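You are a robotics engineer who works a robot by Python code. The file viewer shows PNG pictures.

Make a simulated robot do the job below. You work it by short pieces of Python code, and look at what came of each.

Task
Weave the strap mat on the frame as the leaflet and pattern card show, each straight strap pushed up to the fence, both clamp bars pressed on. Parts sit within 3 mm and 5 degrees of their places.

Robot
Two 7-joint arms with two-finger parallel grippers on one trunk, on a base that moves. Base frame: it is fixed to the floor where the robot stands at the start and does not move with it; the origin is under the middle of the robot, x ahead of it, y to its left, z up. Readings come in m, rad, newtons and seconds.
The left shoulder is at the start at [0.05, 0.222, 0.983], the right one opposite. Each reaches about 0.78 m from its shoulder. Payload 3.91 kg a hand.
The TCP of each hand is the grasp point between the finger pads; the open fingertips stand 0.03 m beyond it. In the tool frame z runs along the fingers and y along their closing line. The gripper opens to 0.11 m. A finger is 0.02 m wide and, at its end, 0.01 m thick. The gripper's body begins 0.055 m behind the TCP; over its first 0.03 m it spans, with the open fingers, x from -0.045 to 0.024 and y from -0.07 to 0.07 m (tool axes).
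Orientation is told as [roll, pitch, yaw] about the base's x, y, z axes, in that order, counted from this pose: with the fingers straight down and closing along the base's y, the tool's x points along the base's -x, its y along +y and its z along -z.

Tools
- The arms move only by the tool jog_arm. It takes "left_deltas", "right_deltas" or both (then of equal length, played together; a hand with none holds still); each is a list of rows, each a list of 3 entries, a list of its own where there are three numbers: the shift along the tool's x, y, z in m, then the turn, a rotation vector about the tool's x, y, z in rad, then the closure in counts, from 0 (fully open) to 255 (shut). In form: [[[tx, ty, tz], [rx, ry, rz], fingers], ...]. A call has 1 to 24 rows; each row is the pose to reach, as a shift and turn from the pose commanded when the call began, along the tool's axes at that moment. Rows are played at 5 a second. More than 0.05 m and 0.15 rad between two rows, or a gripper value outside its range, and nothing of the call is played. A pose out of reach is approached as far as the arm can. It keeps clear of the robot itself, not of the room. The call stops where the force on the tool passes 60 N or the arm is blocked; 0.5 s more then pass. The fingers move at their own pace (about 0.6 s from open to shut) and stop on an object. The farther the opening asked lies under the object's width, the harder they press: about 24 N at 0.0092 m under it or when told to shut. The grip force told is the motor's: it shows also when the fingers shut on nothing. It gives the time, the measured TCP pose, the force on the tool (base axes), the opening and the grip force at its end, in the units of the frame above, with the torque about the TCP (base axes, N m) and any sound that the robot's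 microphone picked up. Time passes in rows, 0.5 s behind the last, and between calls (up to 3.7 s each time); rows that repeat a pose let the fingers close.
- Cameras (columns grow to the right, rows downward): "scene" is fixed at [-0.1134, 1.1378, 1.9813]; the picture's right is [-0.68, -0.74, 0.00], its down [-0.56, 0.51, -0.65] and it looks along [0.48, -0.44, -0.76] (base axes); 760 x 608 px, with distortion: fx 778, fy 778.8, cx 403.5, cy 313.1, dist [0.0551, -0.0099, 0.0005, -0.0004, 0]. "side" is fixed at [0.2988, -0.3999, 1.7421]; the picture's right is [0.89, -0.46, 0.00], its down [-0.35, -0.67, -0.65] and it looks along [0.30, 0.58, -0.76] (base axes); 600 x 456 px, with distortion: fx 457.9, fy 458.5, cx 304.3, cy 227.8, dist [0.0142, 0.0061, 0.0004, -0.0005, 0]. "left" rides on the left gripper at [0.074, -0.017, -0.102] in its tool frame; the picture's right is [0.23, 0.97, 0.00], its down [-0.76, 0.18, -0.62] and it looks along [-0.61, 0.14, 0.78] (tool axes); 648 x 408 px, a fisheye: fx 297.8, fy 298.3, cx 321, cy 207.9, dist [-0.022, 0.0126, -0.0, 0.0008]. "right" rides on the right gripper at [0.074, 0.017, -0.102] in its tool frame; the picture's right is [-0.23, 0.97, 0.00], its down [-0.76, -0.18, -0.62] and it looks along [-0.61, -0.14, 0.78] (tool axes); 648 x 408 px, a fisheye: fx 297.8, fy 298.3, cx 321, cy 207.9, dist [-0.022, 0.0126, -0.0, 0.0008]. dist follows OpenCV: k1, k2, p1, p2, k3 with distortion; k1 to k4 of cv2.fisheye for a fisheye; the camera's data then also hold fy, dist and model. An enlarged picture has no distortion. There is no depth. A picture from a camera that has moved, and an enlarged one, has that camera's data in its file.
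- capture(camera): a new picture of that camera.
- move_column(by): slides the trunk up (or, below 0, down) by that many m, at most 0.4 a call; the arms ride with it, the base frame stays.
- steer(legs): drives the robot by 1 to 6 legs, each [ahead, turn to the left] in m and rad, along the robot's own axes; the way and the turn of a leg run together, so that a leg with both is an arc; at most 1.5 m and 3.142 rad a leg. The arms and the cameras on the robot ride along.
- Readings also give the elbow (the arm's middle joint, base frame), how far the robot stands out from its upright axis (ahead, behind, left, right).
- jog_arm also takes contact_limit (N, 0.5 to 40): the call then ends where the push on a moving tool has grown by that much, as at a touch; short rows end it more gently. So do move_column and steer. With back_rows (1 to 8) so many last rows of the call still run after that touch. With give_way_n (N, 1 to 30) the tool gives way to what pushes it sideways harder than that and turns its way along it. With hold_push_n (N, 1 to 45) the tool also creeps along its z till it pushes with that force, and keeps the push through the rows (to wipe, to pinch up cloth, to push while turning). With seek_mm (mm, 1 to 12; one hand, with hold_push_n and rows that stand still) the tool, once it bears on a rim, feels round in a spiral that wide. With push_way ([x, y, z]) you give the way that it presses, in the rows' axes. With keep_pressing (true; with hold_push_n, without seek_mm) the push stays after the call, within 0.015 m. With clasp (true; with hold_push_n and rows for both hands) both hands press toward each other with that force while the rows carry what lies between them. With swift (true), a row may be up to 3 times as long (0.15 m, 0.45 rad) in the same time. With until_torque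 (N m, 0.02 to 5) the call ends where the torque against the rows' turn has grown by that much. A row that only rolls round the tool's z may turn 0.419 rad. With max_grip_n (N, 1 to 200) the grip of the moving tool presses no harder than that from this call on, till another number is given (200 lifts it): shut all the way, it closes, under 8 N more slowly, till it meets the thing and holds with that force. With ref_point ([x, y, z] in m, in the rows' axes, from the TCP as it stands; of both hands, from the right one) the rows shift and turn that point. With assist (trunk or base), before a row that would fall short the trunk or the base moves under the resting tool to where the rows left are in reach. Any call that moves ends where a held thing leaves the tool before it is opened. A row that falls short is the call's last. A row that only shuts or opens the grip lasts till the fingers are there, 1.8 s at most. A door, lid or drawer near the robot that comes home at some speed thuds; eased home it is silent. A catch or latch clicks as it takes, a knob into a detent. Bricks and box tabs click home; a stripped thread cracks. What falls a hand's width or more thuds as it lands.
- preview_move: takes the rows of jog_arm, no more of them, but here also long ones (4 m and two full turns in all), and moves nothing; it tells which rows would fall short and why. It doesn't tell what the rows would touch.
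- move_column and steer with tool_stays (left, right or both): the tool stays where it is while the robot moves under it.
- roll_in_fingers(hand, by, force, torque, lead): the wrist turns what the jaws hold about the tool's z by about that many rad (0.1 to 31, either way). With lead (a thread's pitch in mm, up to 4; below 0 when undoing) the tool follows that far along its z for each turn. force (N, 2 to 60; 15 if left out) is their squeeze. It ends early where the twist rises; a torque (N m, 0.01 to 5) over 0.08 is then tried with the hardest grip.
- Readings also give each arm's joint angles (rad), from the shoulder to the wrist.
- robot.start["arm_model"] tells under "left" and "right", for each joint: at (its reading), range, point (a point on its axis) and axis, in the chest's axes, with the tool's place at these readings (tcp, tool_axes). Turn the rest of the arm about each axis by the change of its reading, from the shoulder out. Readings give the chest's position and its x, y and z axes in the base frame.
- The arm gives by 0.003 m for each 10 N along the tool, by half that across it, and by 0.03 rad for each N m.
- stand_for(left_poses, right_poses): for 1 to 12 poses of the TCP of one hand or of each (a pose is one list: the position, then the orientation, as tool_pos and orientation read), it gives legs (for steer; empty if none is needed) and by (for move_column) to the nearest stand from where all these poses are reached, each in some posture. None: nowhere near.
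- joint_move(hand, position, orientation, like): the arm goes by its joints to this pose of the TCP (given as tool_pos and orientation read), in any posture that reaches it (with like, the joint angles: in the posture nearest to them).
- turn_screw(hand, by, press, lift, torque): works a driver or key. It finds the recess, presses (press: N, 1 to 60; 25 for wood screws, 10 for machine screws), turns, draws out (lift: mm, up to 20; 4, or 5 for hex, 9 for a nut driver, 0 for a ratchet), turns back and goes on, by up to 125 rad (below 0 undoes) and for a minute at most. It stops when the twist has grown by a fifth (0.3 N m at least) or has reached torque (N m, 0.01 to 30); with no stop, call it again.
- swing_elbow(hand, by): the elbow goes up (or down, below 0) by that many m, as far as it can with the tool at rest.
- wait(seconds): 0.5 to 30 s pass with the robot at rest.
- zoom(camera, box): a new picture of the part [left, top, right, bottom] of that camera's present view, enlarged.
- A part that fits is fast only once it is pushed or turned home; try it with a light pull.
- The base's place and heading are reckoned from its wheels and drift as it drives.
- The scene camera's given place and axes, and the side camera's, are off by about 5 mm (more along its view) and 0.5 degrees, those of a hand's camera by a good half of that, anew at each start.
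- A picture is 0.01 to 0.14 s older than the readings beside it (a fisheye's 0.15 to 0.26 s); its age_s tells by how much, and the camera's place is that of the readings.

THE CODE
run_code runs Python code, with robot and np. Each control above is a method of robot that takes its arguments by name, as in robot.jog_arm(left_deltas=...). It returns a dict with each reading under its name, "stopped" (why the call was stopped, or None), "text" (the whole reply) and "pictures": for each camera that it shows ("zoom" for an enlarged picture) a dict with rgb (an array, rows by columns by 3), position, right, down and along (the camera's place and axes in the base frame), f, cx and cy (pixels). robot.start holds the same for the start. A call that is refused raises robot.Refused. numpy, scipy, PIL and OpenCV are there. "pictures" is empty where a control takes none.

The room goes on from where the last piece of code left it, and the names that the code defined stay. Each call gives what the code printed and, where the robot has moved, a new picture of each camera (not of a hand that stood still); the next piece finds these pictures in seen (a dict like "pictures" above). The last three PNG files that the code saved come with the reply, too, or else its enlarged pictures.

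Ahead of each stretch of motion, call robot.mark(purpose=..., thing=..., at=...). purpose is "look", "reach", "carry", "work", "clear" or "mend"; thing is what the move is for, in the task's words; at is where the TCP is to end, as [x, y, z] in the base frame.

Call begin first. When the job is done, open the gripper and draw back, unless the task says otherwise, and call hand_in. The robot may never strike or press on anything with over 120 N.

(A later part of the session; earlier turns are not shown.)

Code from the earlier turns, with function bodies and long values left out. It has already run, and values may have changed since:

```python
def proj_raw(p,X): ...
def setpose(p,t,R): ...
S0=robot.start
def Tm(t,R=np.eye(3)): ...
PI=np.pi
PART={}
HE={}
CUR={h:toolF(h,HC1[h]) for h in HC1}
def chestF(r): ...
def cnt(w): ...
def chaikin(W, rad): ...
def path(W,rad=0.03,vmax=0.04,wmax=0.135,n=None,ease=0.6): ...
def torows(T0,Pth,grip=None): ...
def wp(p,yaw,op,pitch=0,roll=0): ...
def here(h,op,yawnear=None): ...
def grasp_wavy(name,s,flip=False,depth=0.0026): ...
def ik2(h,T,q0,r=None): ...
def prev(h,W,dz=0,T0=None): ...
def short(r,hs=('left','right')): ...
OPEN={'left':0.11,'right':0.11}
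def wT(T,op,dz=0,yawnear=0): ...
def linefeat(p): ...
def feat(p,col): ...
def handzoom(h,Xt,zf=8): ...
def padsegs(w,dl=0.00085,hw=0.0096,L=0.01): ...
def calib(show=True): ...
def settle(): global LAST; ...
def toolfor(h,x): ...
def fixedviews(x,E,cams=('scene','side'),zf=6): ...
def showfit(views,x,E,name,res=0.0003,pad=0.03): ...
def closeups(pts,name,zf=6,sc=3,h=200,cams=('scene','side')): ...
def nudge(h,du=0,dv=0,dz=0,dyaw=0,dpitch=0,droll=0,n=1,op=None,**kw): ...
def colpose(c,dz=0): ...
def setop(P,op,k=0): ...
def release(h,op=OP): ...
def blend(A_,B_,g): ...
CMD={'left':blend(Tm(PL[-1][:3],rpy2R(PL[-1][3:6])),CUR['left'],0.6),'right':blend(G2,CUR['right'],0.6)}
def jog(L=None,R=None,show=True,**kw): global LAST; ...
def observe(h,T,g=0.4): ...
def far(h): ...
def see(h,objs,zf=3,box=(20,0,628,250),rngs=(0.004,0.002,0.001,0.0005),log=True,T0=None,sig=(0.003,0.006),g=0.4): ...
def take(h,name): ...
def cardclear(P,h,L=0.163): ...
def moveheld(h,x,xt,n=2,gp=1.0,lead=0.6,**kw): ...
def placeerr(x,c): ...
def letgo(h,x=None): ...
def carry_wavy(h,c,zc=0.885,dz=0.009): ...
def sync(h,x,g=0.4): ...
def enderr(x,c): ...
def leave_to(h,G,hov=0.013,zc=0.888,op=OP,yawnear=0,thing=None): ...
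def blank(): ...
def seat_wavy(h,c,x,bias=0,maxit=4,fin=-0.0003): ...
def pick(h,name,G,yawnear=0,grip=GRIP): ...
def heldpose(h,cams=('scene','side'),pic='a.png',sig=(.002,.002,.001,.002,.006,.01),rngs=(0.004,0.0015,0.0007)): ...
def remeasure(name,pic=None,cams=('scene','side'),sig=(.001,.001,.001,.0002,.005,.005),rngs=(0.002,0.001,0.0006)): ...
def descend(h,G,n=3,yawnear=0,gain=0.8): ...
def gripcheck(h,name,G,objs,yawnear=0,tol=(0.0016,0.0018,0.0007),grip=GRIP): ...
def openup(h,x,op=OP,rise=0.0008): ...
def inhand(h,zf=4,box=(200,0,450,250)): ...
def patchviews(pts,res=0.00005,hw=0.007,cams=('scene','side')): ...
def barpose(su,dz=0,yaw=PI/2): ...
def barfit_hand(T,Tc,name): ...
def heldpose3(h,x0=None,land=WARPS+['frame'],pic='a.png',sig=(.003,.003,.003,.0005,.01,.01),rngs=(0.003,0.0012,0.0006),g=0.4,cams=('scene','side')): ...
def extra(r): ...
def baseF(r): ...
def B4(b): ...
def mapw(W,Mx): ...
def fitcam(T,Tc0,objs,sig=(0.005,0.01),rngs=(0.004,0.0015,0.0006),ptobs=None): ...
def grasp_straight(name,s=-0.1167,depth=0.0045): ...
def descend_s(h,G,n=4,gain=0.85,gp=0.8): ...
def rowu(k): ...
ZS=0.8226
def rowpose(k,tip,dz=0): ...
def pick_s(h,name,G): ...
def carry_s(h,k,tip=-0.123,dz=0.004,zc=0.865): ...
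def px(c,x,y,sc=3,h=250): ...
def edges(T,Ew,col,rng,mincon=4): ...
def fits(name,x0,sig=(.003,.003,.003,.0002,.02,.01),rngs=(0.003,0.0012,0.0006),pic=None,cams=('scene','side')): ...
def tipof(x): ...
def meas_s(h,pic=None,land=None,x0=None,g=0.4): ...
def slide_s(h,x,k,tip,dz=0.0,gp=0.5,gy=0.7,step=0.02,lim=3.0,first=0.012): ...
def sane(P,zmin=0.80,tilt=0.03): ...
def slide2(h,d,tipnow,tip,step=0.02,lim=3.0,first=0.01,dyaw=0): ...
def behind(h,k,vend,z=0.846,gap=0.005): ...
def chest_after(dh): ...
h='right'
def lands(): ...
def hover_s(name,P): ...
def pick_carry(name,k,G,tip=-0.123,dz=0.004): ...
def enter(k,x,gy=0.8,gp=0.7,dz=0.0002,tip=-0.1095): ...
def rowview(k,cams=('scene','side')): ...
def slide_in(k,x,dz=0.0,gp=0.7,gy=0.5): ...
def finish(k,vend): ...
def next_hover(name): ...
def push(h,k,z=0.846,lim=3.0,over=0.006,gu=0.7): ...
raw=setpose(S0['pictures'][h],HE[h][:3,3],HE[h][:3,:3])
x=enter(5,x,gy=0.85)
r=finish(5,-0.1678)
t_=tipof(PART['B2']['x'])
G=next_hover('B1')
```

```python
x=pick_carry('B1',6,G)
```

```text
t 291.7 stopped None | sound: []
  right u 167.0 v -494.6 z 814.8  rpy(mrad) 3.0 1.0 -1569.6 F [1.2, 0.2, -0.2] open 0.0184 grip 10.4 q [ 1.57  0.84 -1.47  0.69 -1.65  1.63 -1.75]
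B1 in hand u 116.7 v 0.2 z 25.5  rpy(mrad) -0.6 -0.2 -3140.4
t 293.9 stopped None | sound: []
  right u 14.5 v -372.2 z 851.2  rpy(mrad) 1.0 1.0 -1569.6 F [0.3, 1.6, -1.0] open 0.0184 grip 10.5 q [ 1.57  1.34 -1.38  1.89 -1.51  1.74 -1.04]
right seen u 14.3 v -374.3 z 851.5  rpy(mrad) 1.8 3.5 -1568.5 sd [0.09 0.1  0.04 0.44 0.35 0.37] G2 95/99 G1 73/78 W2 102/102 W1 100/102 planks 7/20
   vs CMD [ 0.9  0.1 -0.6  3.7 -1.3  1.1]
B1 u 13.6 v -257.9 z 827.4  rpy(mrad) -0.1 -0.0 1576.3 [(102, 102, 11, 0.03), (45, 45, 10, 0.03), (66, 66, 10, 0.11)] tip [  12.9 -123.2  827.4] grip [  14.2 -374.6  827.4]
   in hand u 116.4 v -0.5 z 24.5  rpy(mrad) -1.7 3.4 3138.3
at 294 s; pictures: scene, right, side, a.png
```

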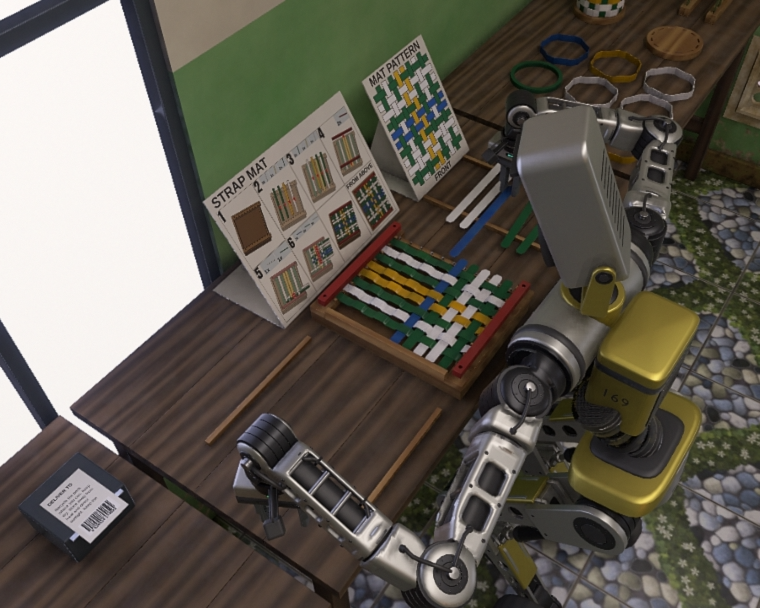

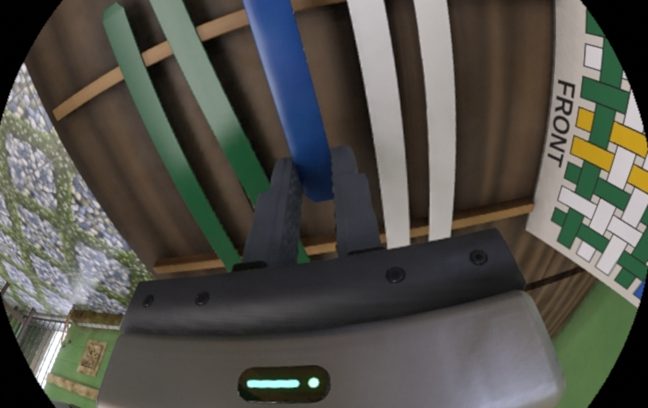

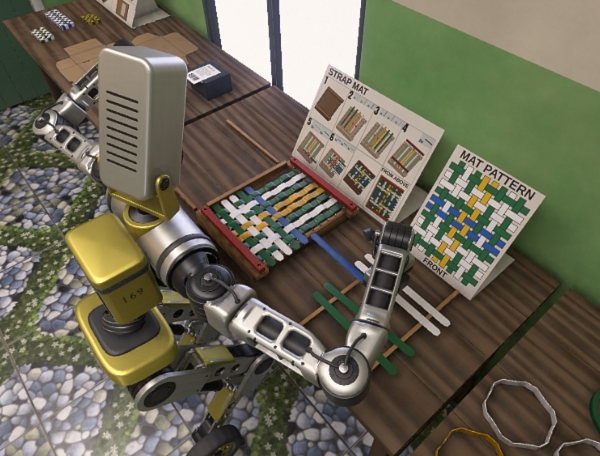

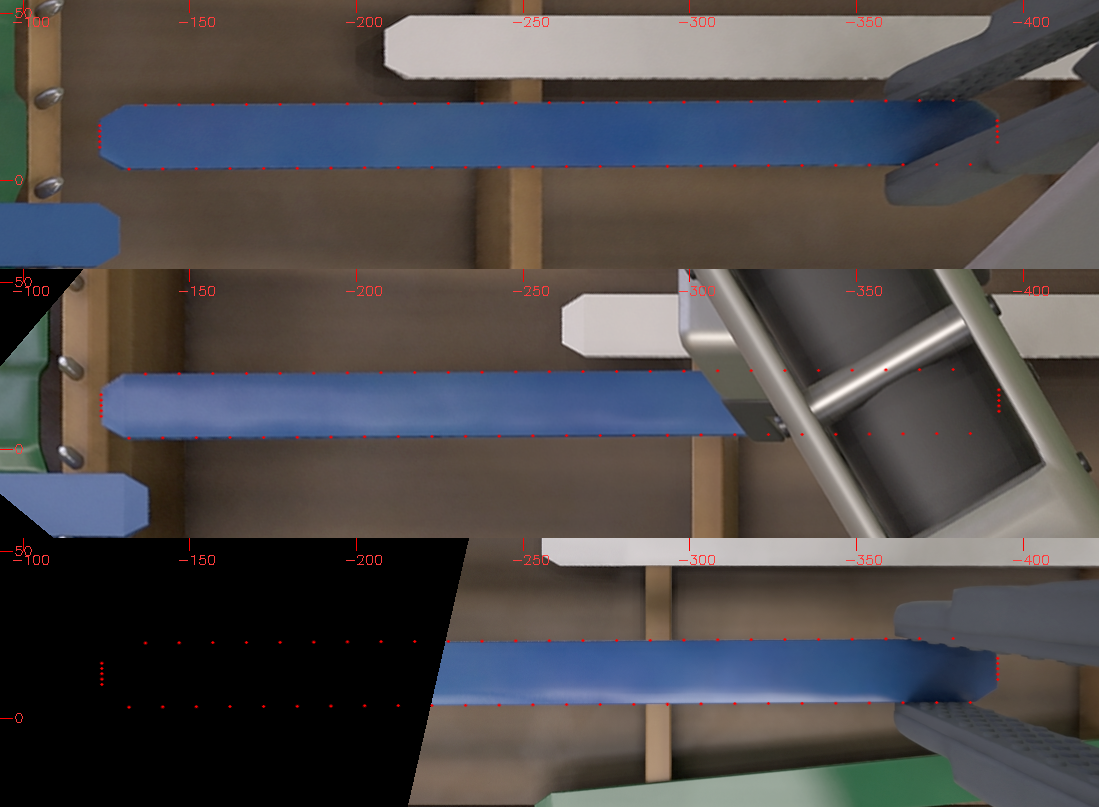

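```python
x=enter(6,x,gy=0.85)
assert abs(x[4])<0.008 and abs(x[5]-PI/2)<0.008 and abs(tipof(x)[2]-ZS)<0.001
xp=slide_in(6,x)
```

```text
t 295.5 stopped None | sound: []
  right u 13.7 v -359.5 z 848.2  rpy(mrad) 0.0 -2.0 -1578.6 F [-0.1, 0.7, 0.4] open 0.0184 grip 10.1 q [ 1.56  1.32 -1.38  1.92 -1.52  1.73 -0.99]
right seen u 12.7 v -360.8 z 847.5  rpy(mrad) 10.0 1.3 -1578.1 sd [0.04 0.08 0.03 0.4  0.15 0.19] G2 87/92 G1 37/73 W2 94/94 W1 49/94 planks 23/49
   vs CMD [-0.4 -0.1  0.3  0.  -8.9 -4.3]
B1 u 13.3 v -244.0 z 823.3  rpy(mrad) -0.1 3.7 1566.5 [(86, 87, 10, 0.03), (34, 44, 0, 0.05), (65, 65, 10, 0.09)] tip [  13.9 -109.3  822.8] grip [  12.8 -360.7  823.7]
   in hand u 116.8 v -0.5 z 24.4  rpy(mrad) -9.9 4.9 3138.5
t 304.9 stopped None | sound: []
  right u 12.2 v -150.1 z 846.6  rpy(mrad) -5.0 8.0 -1570.6 F [-0.5, -0.1, 0.3] open 0.0185 grip 10.1 q [ 1.63  0.78 -1.46  2.03 -1.46  1.68 -0.34]
right seen u 12.2 v -152.1 z 845.2  rpy(mrad) -1.3 8.3 -1571.6 sd [0.06 0.06 0.05 0.52 0.21 0.23] Gslant 0/0 Weven 0/0 Gfar 0/0 Yeven 0/0 Yodd 11/31 Grack 6/36 Wodd 42/58 Gnear 45/65 barR 28/34 barL 23/35 planks 20/37 G3 36/37 G4 10/41 W3 41/51 W4 0/46 B2 1/36
   vs CMD [-0.6 -3.  -1.2  4.4  6.   1.8]
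pred u 11.8 v -35.1 z 821.8  rpy(mrad) 11.3 -3.3 1573.1 end [  12.1 -169.8  821.3]
t 305.4 stopped None | sound: []
  right u 12.2 v -150.1 z 846.6  rpy(mrad) -5.0 8.0 -1570.6 F [0.8, 0.4, 0.2] open 0.0185 grip 11.0 q [ 1.63  0.79 -1.46  2.03 -1.46  1.68 -0.34]
at 305 s; pictures: scene, right, side, b.png, a.png
```

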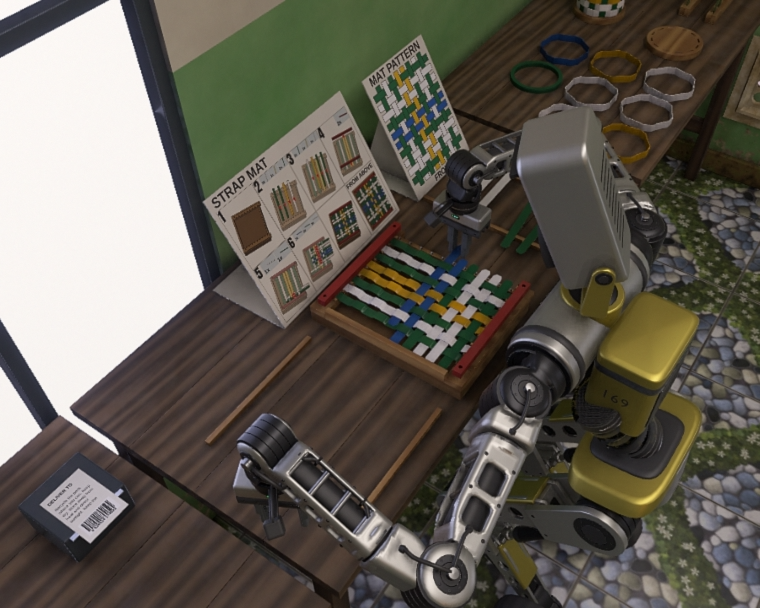

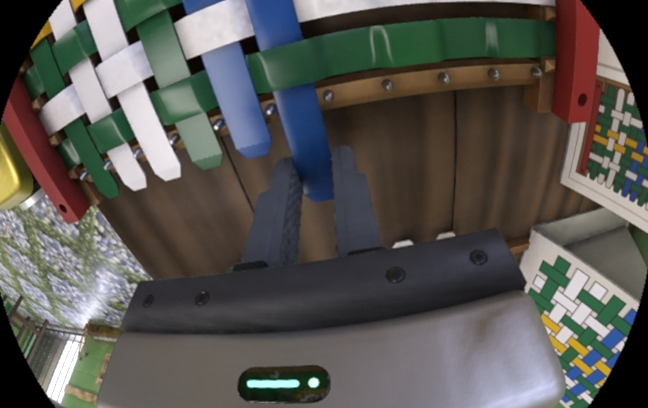

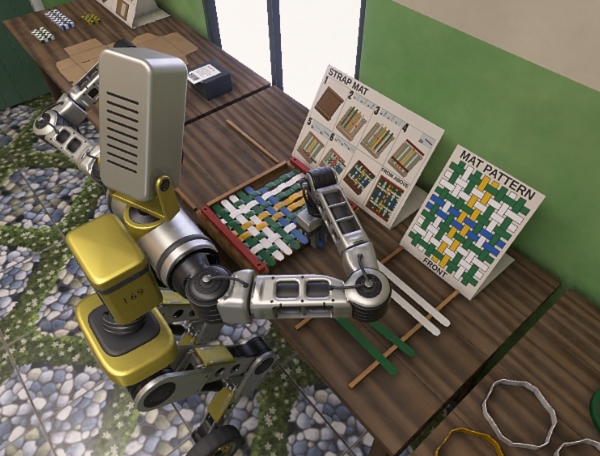

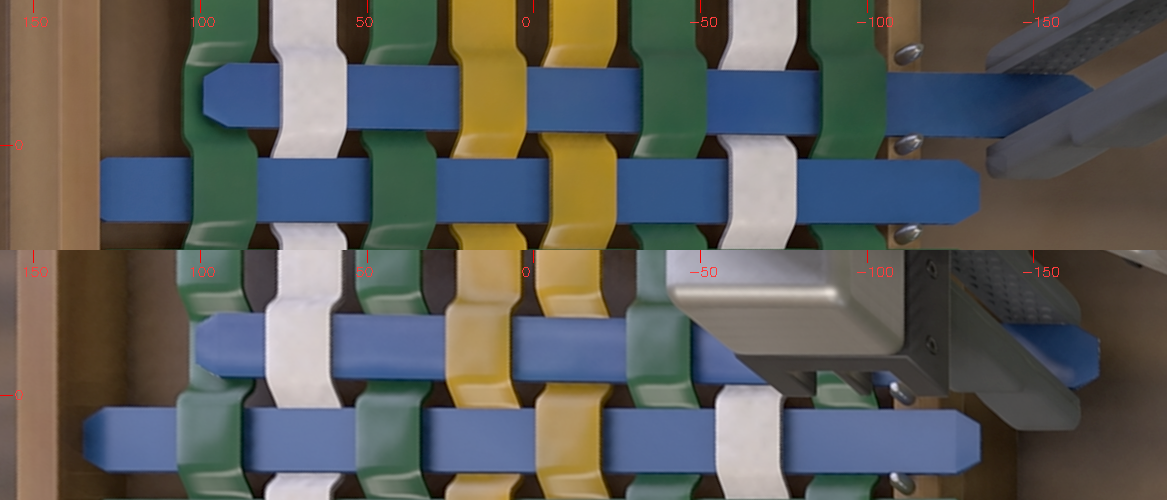

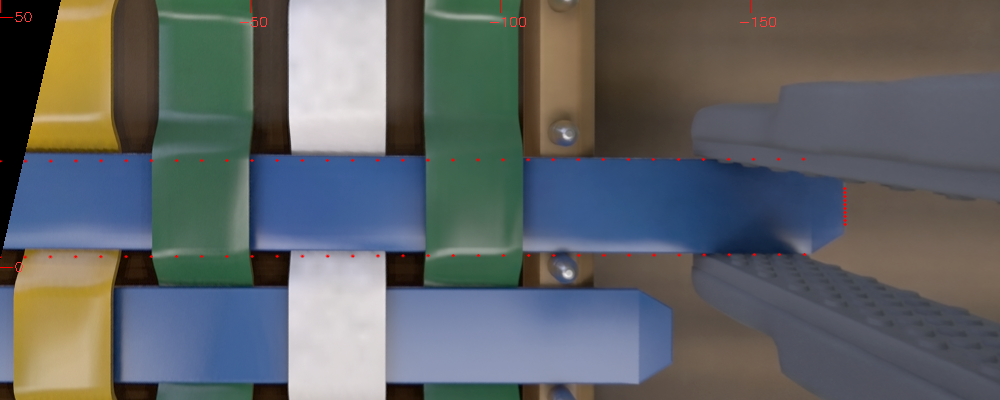

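```python
r=finish(6,-0.1695); t_=tipof(PART['B1']['x']); assert r['stopped'] and t_[1]>0.1345 and abs(t_[0]-rowu(6))<0.0024
G=next_hover('G2')
```

```text
!! stopped in row 9 (right hand): the force on the tool changed by as much as was asked; the commanded pose now lies on the row's line, as far along as the tool got ["right joints allow a turn about the tool's z of: [3.316, -2.618]", 'stops so far: 1', "stopped in row 9 (right hand): the force on the tool changed by as much as was asked; the commanded pose now lies on the row's line, as far along as the tool got"]
t 309.8 stopped stopped in row 9 (right hand): the force on the tool changed by as much as was asked; the commanded pose now lies on the row's line, as far along as the tool got | sound: []
  right u 14.1 v -142.3 z 845.4  rpy(mrad) 1.0 -2.0 -1570.6 F [-0.1, -0.3, 0.4] open 0.0002 grip 17.3 q [ 1.63  0.76 -1.46  2.02 -1.47  1.69 -0.33]
B1 u 13.4 v 0.8 z 821.5  rpy(mrad) -0.0 -0.2 1568.3 [(38, 40, 3, 0.04), (33, 33, 10, 0.03)] tip [ 13.7 135.5 821.5]
t 312.4 stopped None | sound: []
  right u -87.2 v -496.2 z 829.5  rpy(mrad) 1.0 -1.0 -1570.6 F [0.3, -0.6, -0.6] open 0.0248 grip 0.1 q [ 1.54  1.79 -1.42  1.91 -1.52  1.68 -1.47]
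right seen u -85.7 v -495.9 z 830.4  rpy(mrad) 0.2 -2.4 -1571.0 sd [0.04 0.07 0.1  0.44 0.31 0.22] G2 74/77 G1 71/71 W2 45/59 W1 41/51 planks 55/68
   vs CMD [-0.8 -0.5  1.6 -2.4 -0.2 -0.3]
   want u -84.9 v -495.4 z 815.8  rpy(mrad) 0.0 0.0 -1570.8
at 313 s; pictures: scene, right, side, b.png, a.png
```

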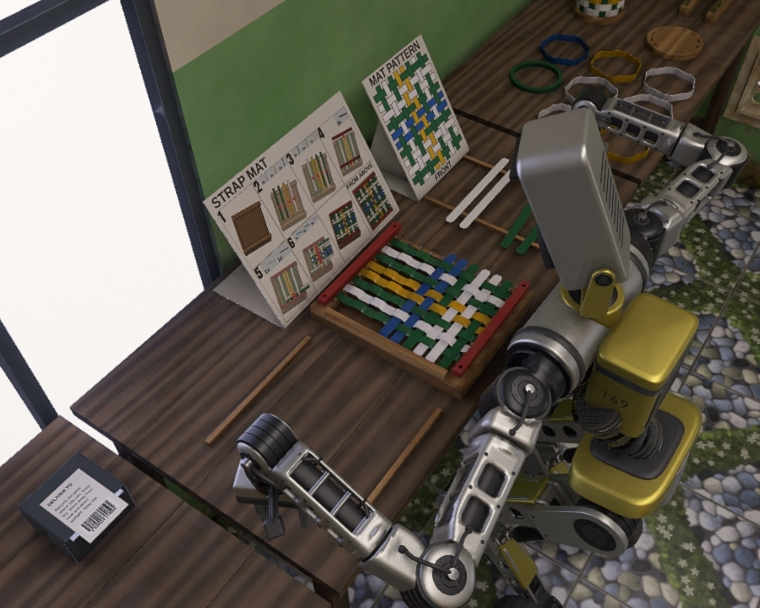

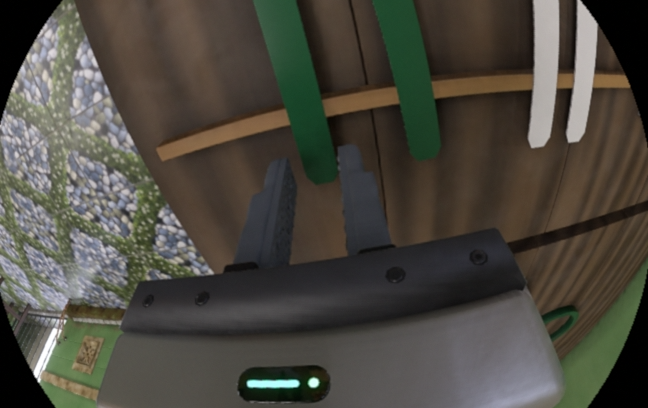

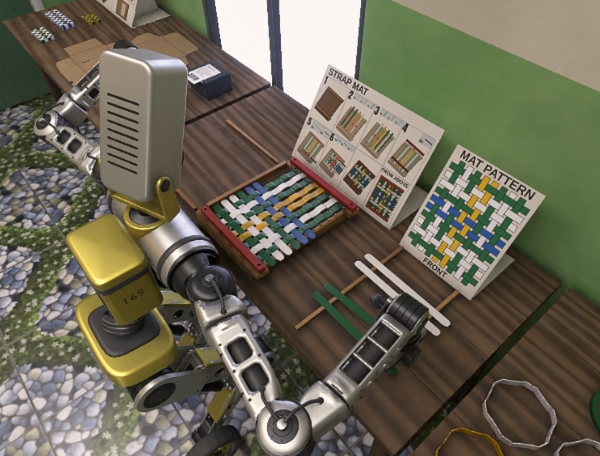

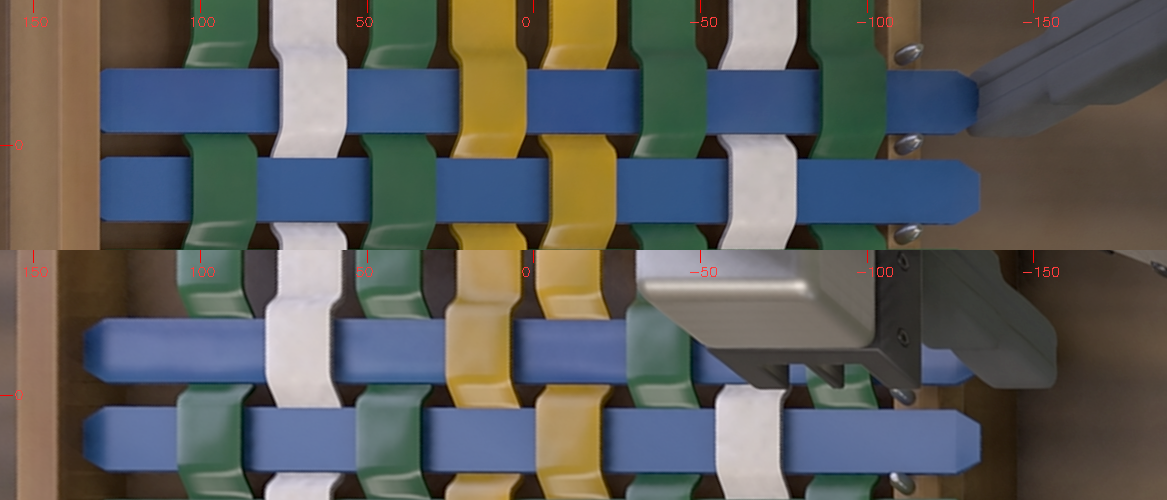

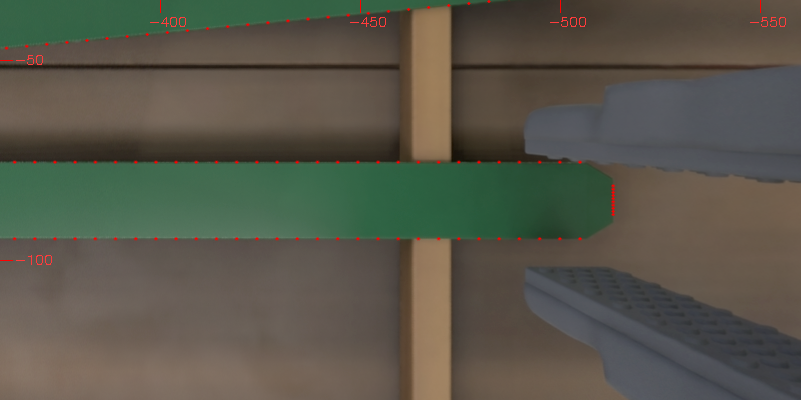

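```python
x=pick_carry('G2',7,G)
```

```text
t 314.5 stopped None | sound: []
  right u -85.5 v -493.3 z 814.1  rpy(mrad) -1.0 9.0 -1572.6 F [0.3, 0.6, 0.3] open 0.0182 grip 10.2 q [ 1.51  1.79 -1.45  1.91 -1.53  1.63 -1.47]
G2 in hand u 116.8 v 0.1 z 25.4  rpy(mrad) -0.1 -0.5 3141.5
t 316.6 stopped None | sound: []
  right u 38.4 v -374.4 z 850.3  rpy(mrad) -1.0 7.0 -1572.6 F [0.5, 0.0, -0.2] open 0.0183 grip 10.4 q [ 1.57  1.26 -1.39  1.78 -1.53  1.75 -1.08]
right seen u 39.8 v -376.1 z 851.0  rpy(mrad) -1.4 11.6 -1570.7 sd [0.09 0.11 0.06 0.57 0.39 0.36] G1 74/86 W2 75/75 W1 102/102 planks 17/26
   vs CMD [-0.6 -1.6 -1.1 12.1  1.5  0.3]
G2 u 40.4 v -259.4 z 827.9  rpy(mrad) -0.1 -0.5 1565.1 [(68, 68, 10, 0.03), (45, 45, 10, 0.02), (66, 66, 10, 0.11)] tip [  41.1 -124.7  827.9] grip [  39.7 -376.1  827.8]
   in hand u 116.4 v 0.6 z 24.5  rpy(mrad) 1.5 11.1 -3135.7
at 317 s; pictures: scene, right, side, a.png
```

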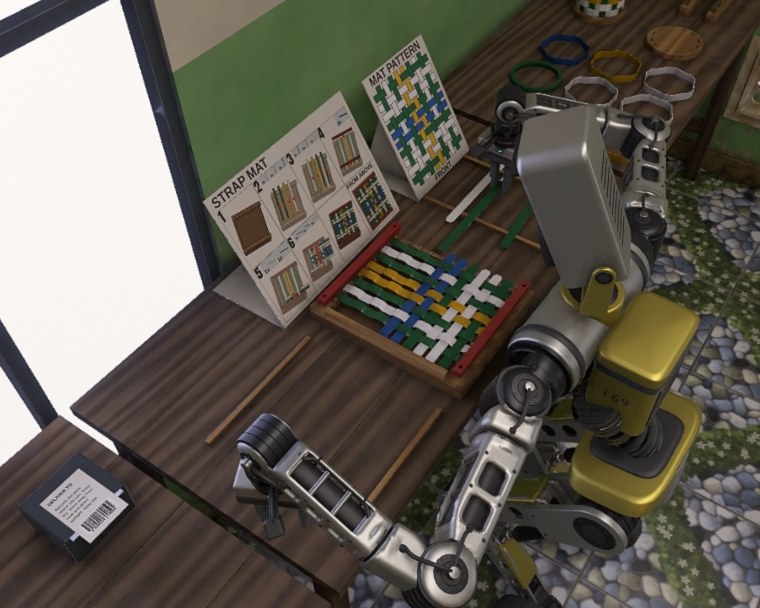

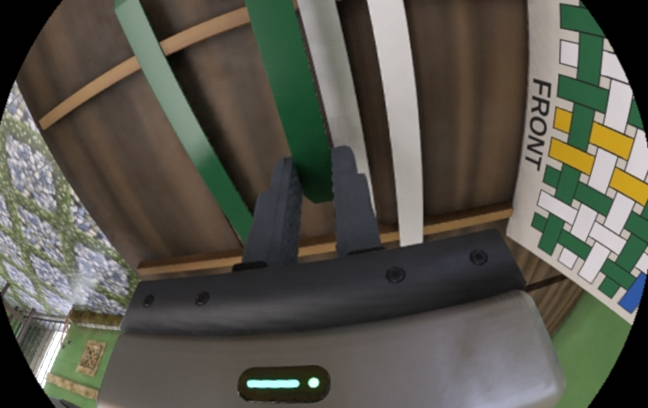

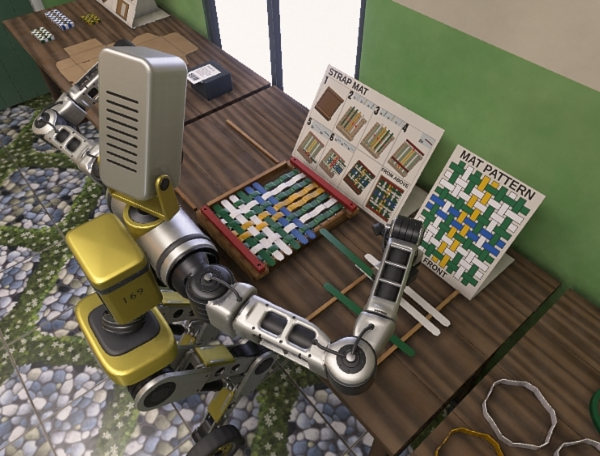

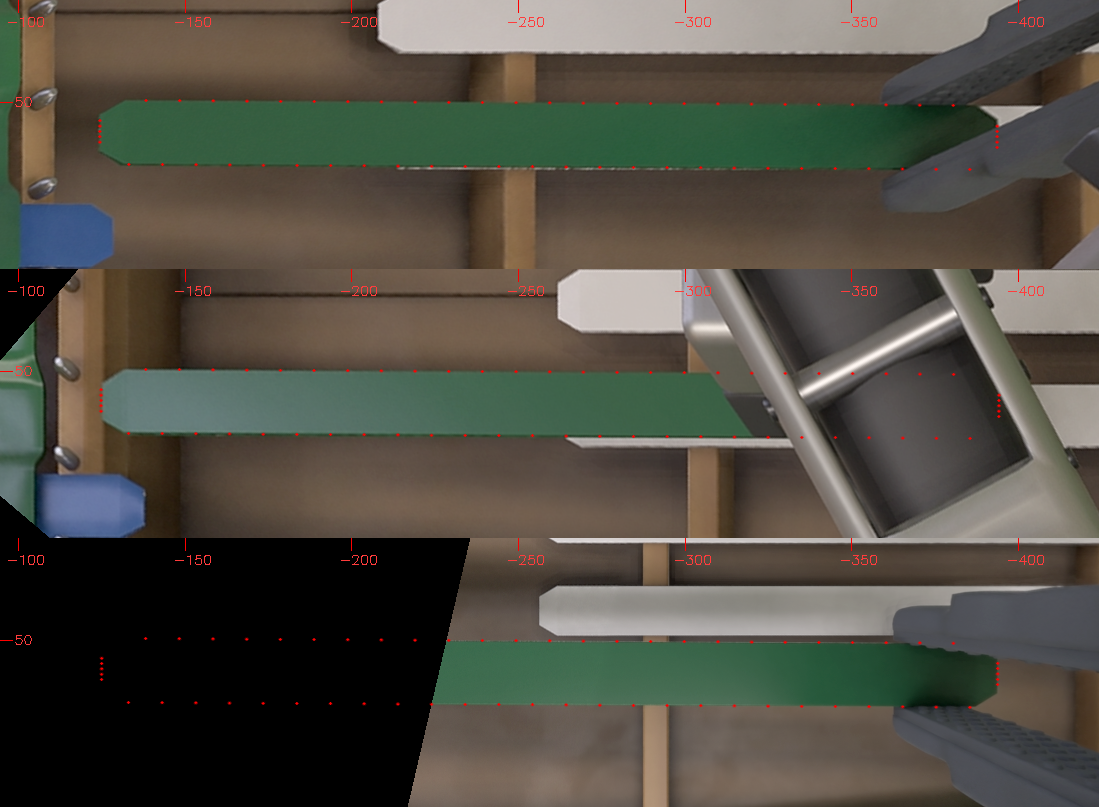

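```python
def slide_s(h,x,k,tip,dz=0.0,gp=0.5,gy=0.7,step=0.02,lim=3.0,first=0.012):
    xt=rowpose(k,tip,dz); xt[3]=x[3]; xt[4]=x[4]*(1-gp); xt[5]=x[5]+gy*(xt[5]-x[5])
    L=xt[1]-x[1]; n=max(1,int(np.ceil((L-first)/step))); rows=[]; C0=CUR[h].copy(); M0=blend(CMD[h],C0,0.25); M0[:3,3]=C0[:3,3]
    for s in np.r_[first,first+(L-first)*np.arange(1,n+1)/n]:
        xi=xt.copy(); xi[1]=x[1]+s; Ti=toolfor(h,xi); rows.append(wT(Tm(Ti[:3,3],Ti[:3,:3]@C0[:3,:3].T@M0[:3,:3]),OPEN[h],0,-PI/2))
    CUR[h]=M0; r=jog(**{h[0].upper():sane(rows)},contact_limit=lim)
    if not r['stopped']: CUR[h]=Ti
    return r
x=enter(7,x,gy=0.7)
assert abs(x[4])<0.008 and abs(x[5]-PI/2)<0.008 and abs(tipof(x)[2]-ZS)<0.001
xp=slide_in(7,x)
```

```text
t 317.8 stopped None | sound: []
  right u 40.0 v -359.3 z 847.7  rpy(mrad) -1.0 7.0 -1572.6 F [0.1, -0.9, -0.6] open 0.0183 grip 10.4 q [ 1.56  1.24 -1.39  1.8  -1.53  1.74 -1.03]
right seen u 40.7 v -360.2 z 846.5  rpy(mrad) -1.5 10.9 -1570.5 sd [0.07 0.07 0.04 0.39 0.31 0.21] G1 69/80 W2 66/66 W1 92/92 planks 26/31
   vs CMD [-0.1 -0.3 -0.   6.9  1.  -3.7]
G2 u 41.2 v -243.7 z 823.1  rpy(mrad) -0.1 -0.0 1564.8 [(64, 64, 10, 0.02), (45, 45, 10, 0.04), (66, 67, 10, 0.12)] tip [  42.  -109.   823.1] grip [  40.5 -360.4  823.1]
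   in hand u 116.3 v 0.6 z 24.7  rpy(mrad) 1.6 10.9 -3135.3
t 327.2 stopped None | sound: []
  right u 39.3 v -148.1 z 843.8  rpy(mrad) -1.0 4.0 -1566.6 F [0.4, 0.1, 1.4] open 0.0183 grip 10.4 q [ 1.6   0.74 -1.43  1.92 -1.49  1.71 -0.42]
right seen u 39.3 v -151.5 z 844.7  rpy(mrad) -2.0 3.4 -1567.1 sd [0.06 0.06 0.04 0.46 0.23 0.24] Gslant 0/0 Weven 0/0 Gfar 0/0 Yeven 0/0 Yodd 12/36 Grack 8/24 Wodd 40/58 Gnear 28/53 barR 13/29 barL 31/41 planks 35/45 G3 33/41 G4 15/40 W3 39/50 W4 0/44 B1 34/37 B2 18/39
   vs CMD [-1.  -2.9 -1.1 -3.4  1.1 -1.8]
pred u 39.3 v -35.1 z 820.4  rpy(mrad) 0.4 7.5 1568.3 end [  39.  -169.8  821.5]
t 327.7 stopped None | sound: []
  right u 39.3 v -148.3 z 843.7  rpy(mrad) -1.0 4.0 -1566.6 F [0.8, -0.8, -0.7] open 0.0183 grip 10.4 q [ 1.6   0.74 -1.43  1.92 -1.49  1.71 -0.42]
at 328 s; pictures: scene, right, side, b.png, a.png
```

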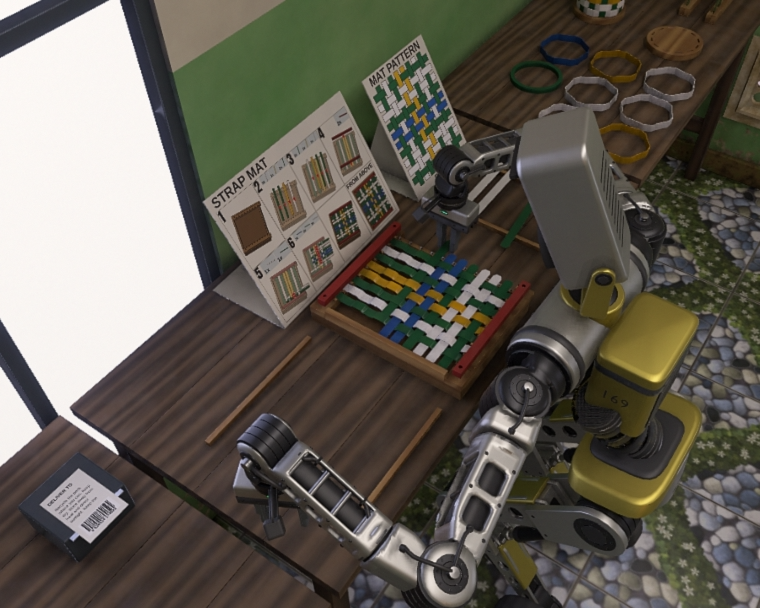

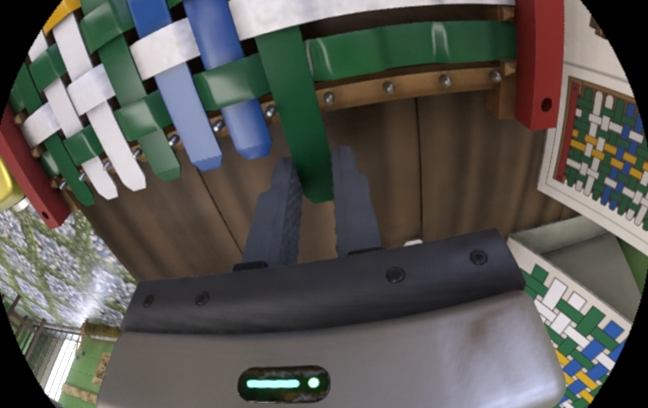

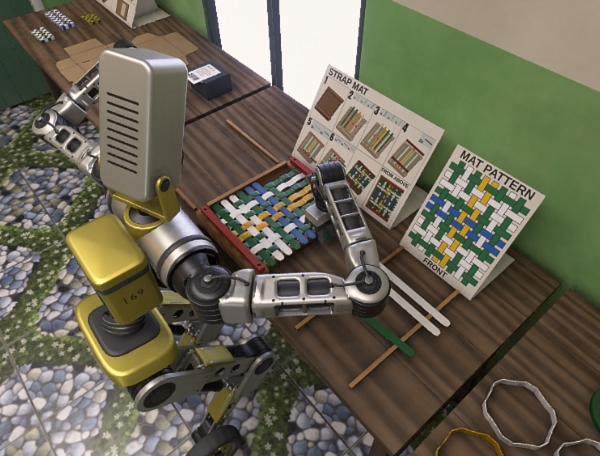

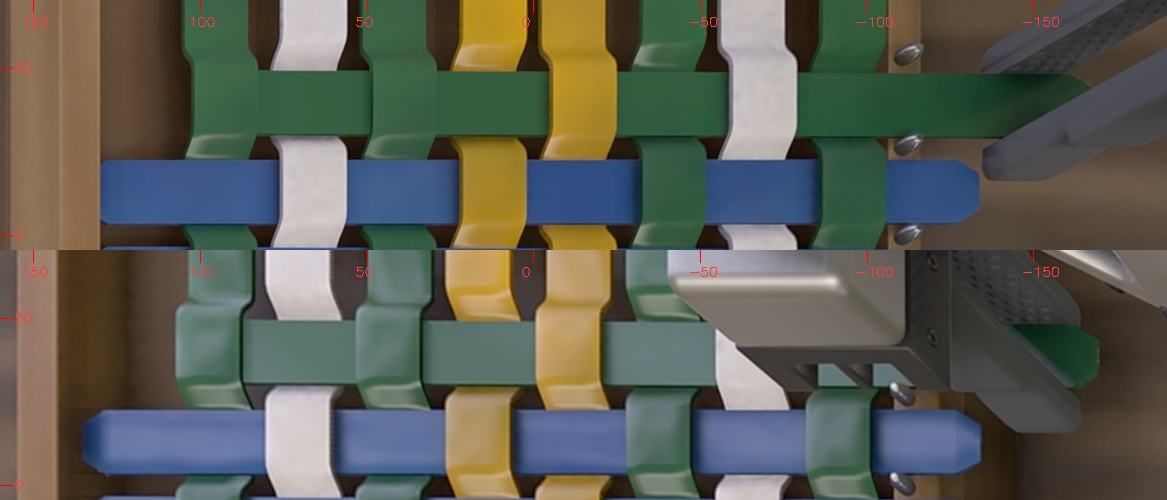

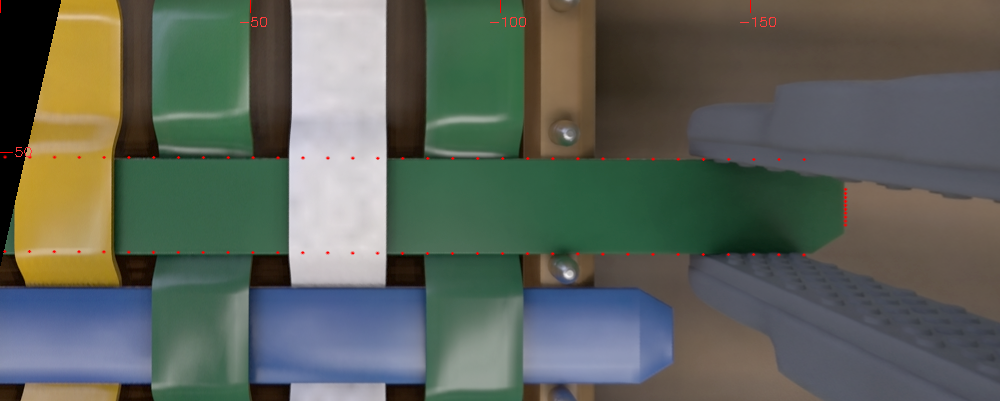

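```python
r=finish(7,-0.1693); t_=tipof(PART['G2']['x']); assert r['stopped'] and t_[1]>0.1345 and abs(t_[0]-rowu(7))<0.0024
G=next_hover('W2')
```

```text
!! stopped in row 9 (right hand): the force on the tool changed by as much as was asked; the commanded pose now lies on the row's line, as far along as the tool got ["right joints allow a turn about the tool's z of: [3.316, -2.443]", 'stops so far: 1', "stopped in row 9 (right hand): the force on the tool changed by as much as was asked; the commanded pose now lies on the row's line, as far along as the tool got"]
t 332.3 stopped stopped in row 9 (right hand): the force on the tool changed by as much as was asked; the commanded pose now lies on the row's line, as far along as the tool got | sound: []
  right u 41.6 v -142.8 z 845.5  rpy(mrad) -2.0 6.0 -1564.6 F [0.0, -1.1, -0.5] open 0.0 grip 17.3 q [ 1.6   0.72 -1.44  1.9  -1.5   1.7  -0.41]
G2 u 40.5 v 0.7 z 821.4  rpy(mrad) -0.0 -0.1 1565.5 [(35, 38, 7, 0.07), (29, 34, 10, 0.07)] tip [ 41.3 135.4 821.4]
t 334.8 stopped None | sound: []
  right u 59.2 v -495.3 z 830.2  rpy(mrad) 2.0 3.0 -1572.6 F [0.4, 0.6, -0.5] open 0.0253 grip 0.0 q [ 1.52  1.29 -1.4   1.39 -1.6   1.69 -1.5 ]
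right seen u 59.1 v -495.9 z 829.8  rpy(mrad) 2.5 -0.0 -1572.9 sd [0.04 0.08 0.04 0.44 0.14 0.29] G1 62/84 W2 77/77 W1 73/73 planks 50/61
   vs CMD [ 0.6 -0.6  1.  -0.  -2.5 -1.3]
   want u 58.5 v -495.3 z 815.8  rpy(mrad) 0.0 0.0 -1571.6
at 335 s; pictures: scene, right, side, b.png, a.png
```

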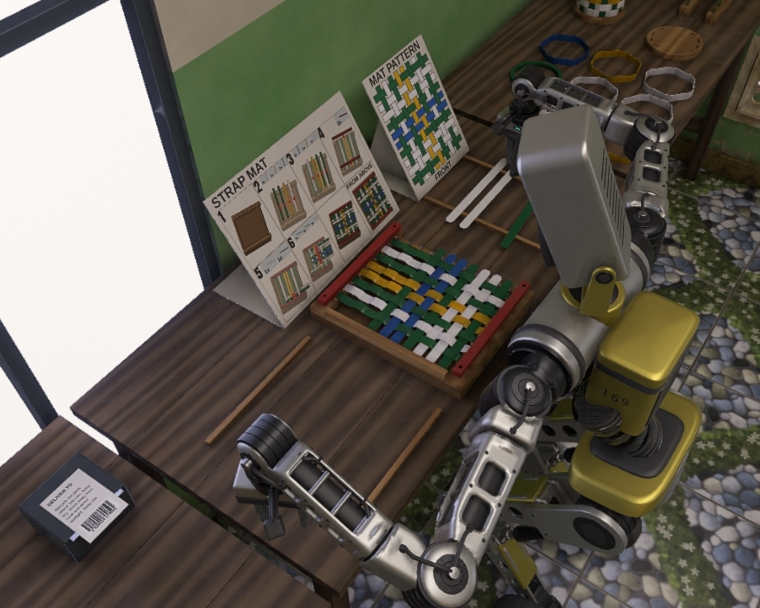

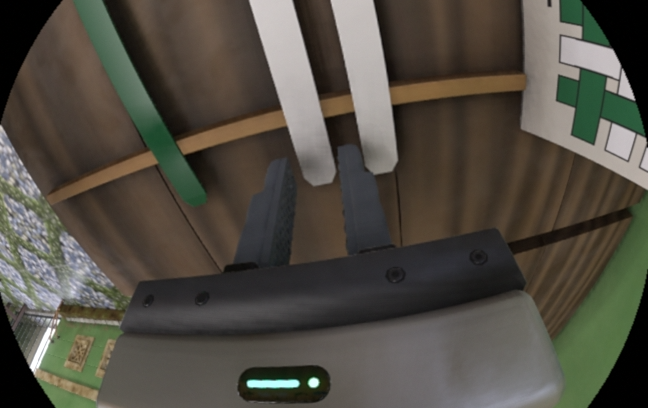

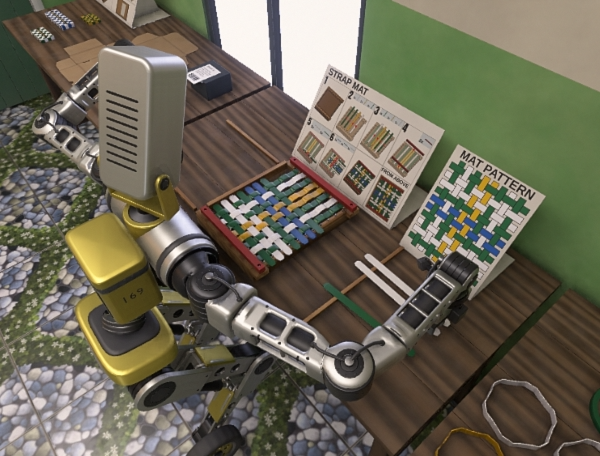

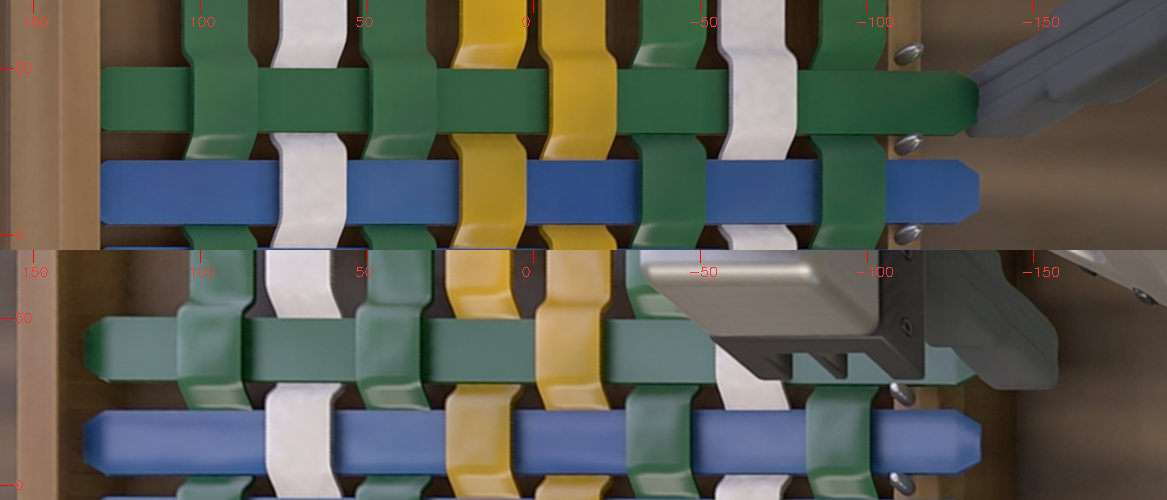

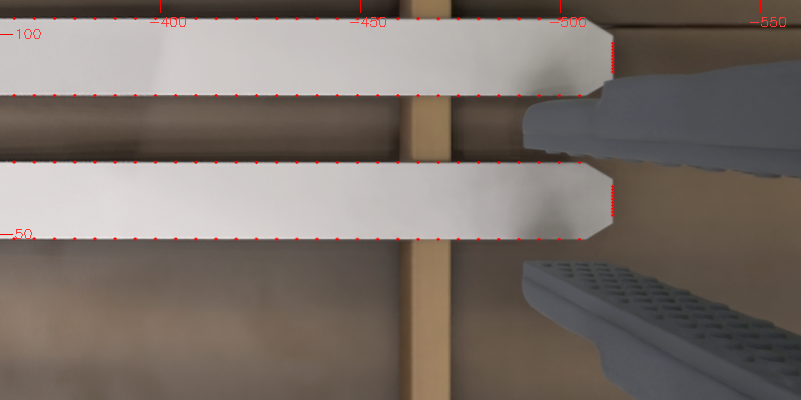

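```python
x=pick_carry('W2',8,G)
```

```text
t 337.0 stopped None | sound: []
  right u 56.7 v -493.7 z 817.2  rpy(mrad) 2.0 1.0 -1572.6 F [1.7, 0.2, 1.1] open 0.0183 grip 10.4 q [ 1.49  1.31 -1.41  1.41 -1.6   1.65 -1.5 ]
W2 in hand u 116.8 v -0.2 z 25.5  rpy(mrad) -1.5 -0.0 3141.1
t 338.7 stopped None | sound: []
  right u 65.5 v -372.0 z 852.5  rpy(mrad) 2.0 1.0 -1572.6 F [0.4, 0.3, 0.0] open 0.0183 grip 10.1 q [ 1.6   1.18 -1.42  1.67 -1.54  1.74 -1.1 ]
right seen u 65.1 v -374.1 z 852.0  rpy(mrad) 3.7 4.6 -1571.9 sd [0.07 0.08 0.05 0.39 0.29 0.24] G1 88/96 W1 82/83 planks 23/28
   vs CMD [-2.5  0.4 -0.1  4.6 -2.1 -0.6]
W2 u 66.1 v -257.7 z 826.6  rpy(mrad) -0.1 0.3 1561.0 [(27, 28, 10, 0.03), (36, 36, 10, 0.04), (58, 58, 3, 0.09)] tip [  67.4 -123.   826.6] grip [  64.9 -374.4  826.6]
   in hand u 116.3 v 0.8 z 25.9  rpy(mrad) -3.5 5.0 -3132.9
at 339 s; pictures: scene, right, side, a.png
```

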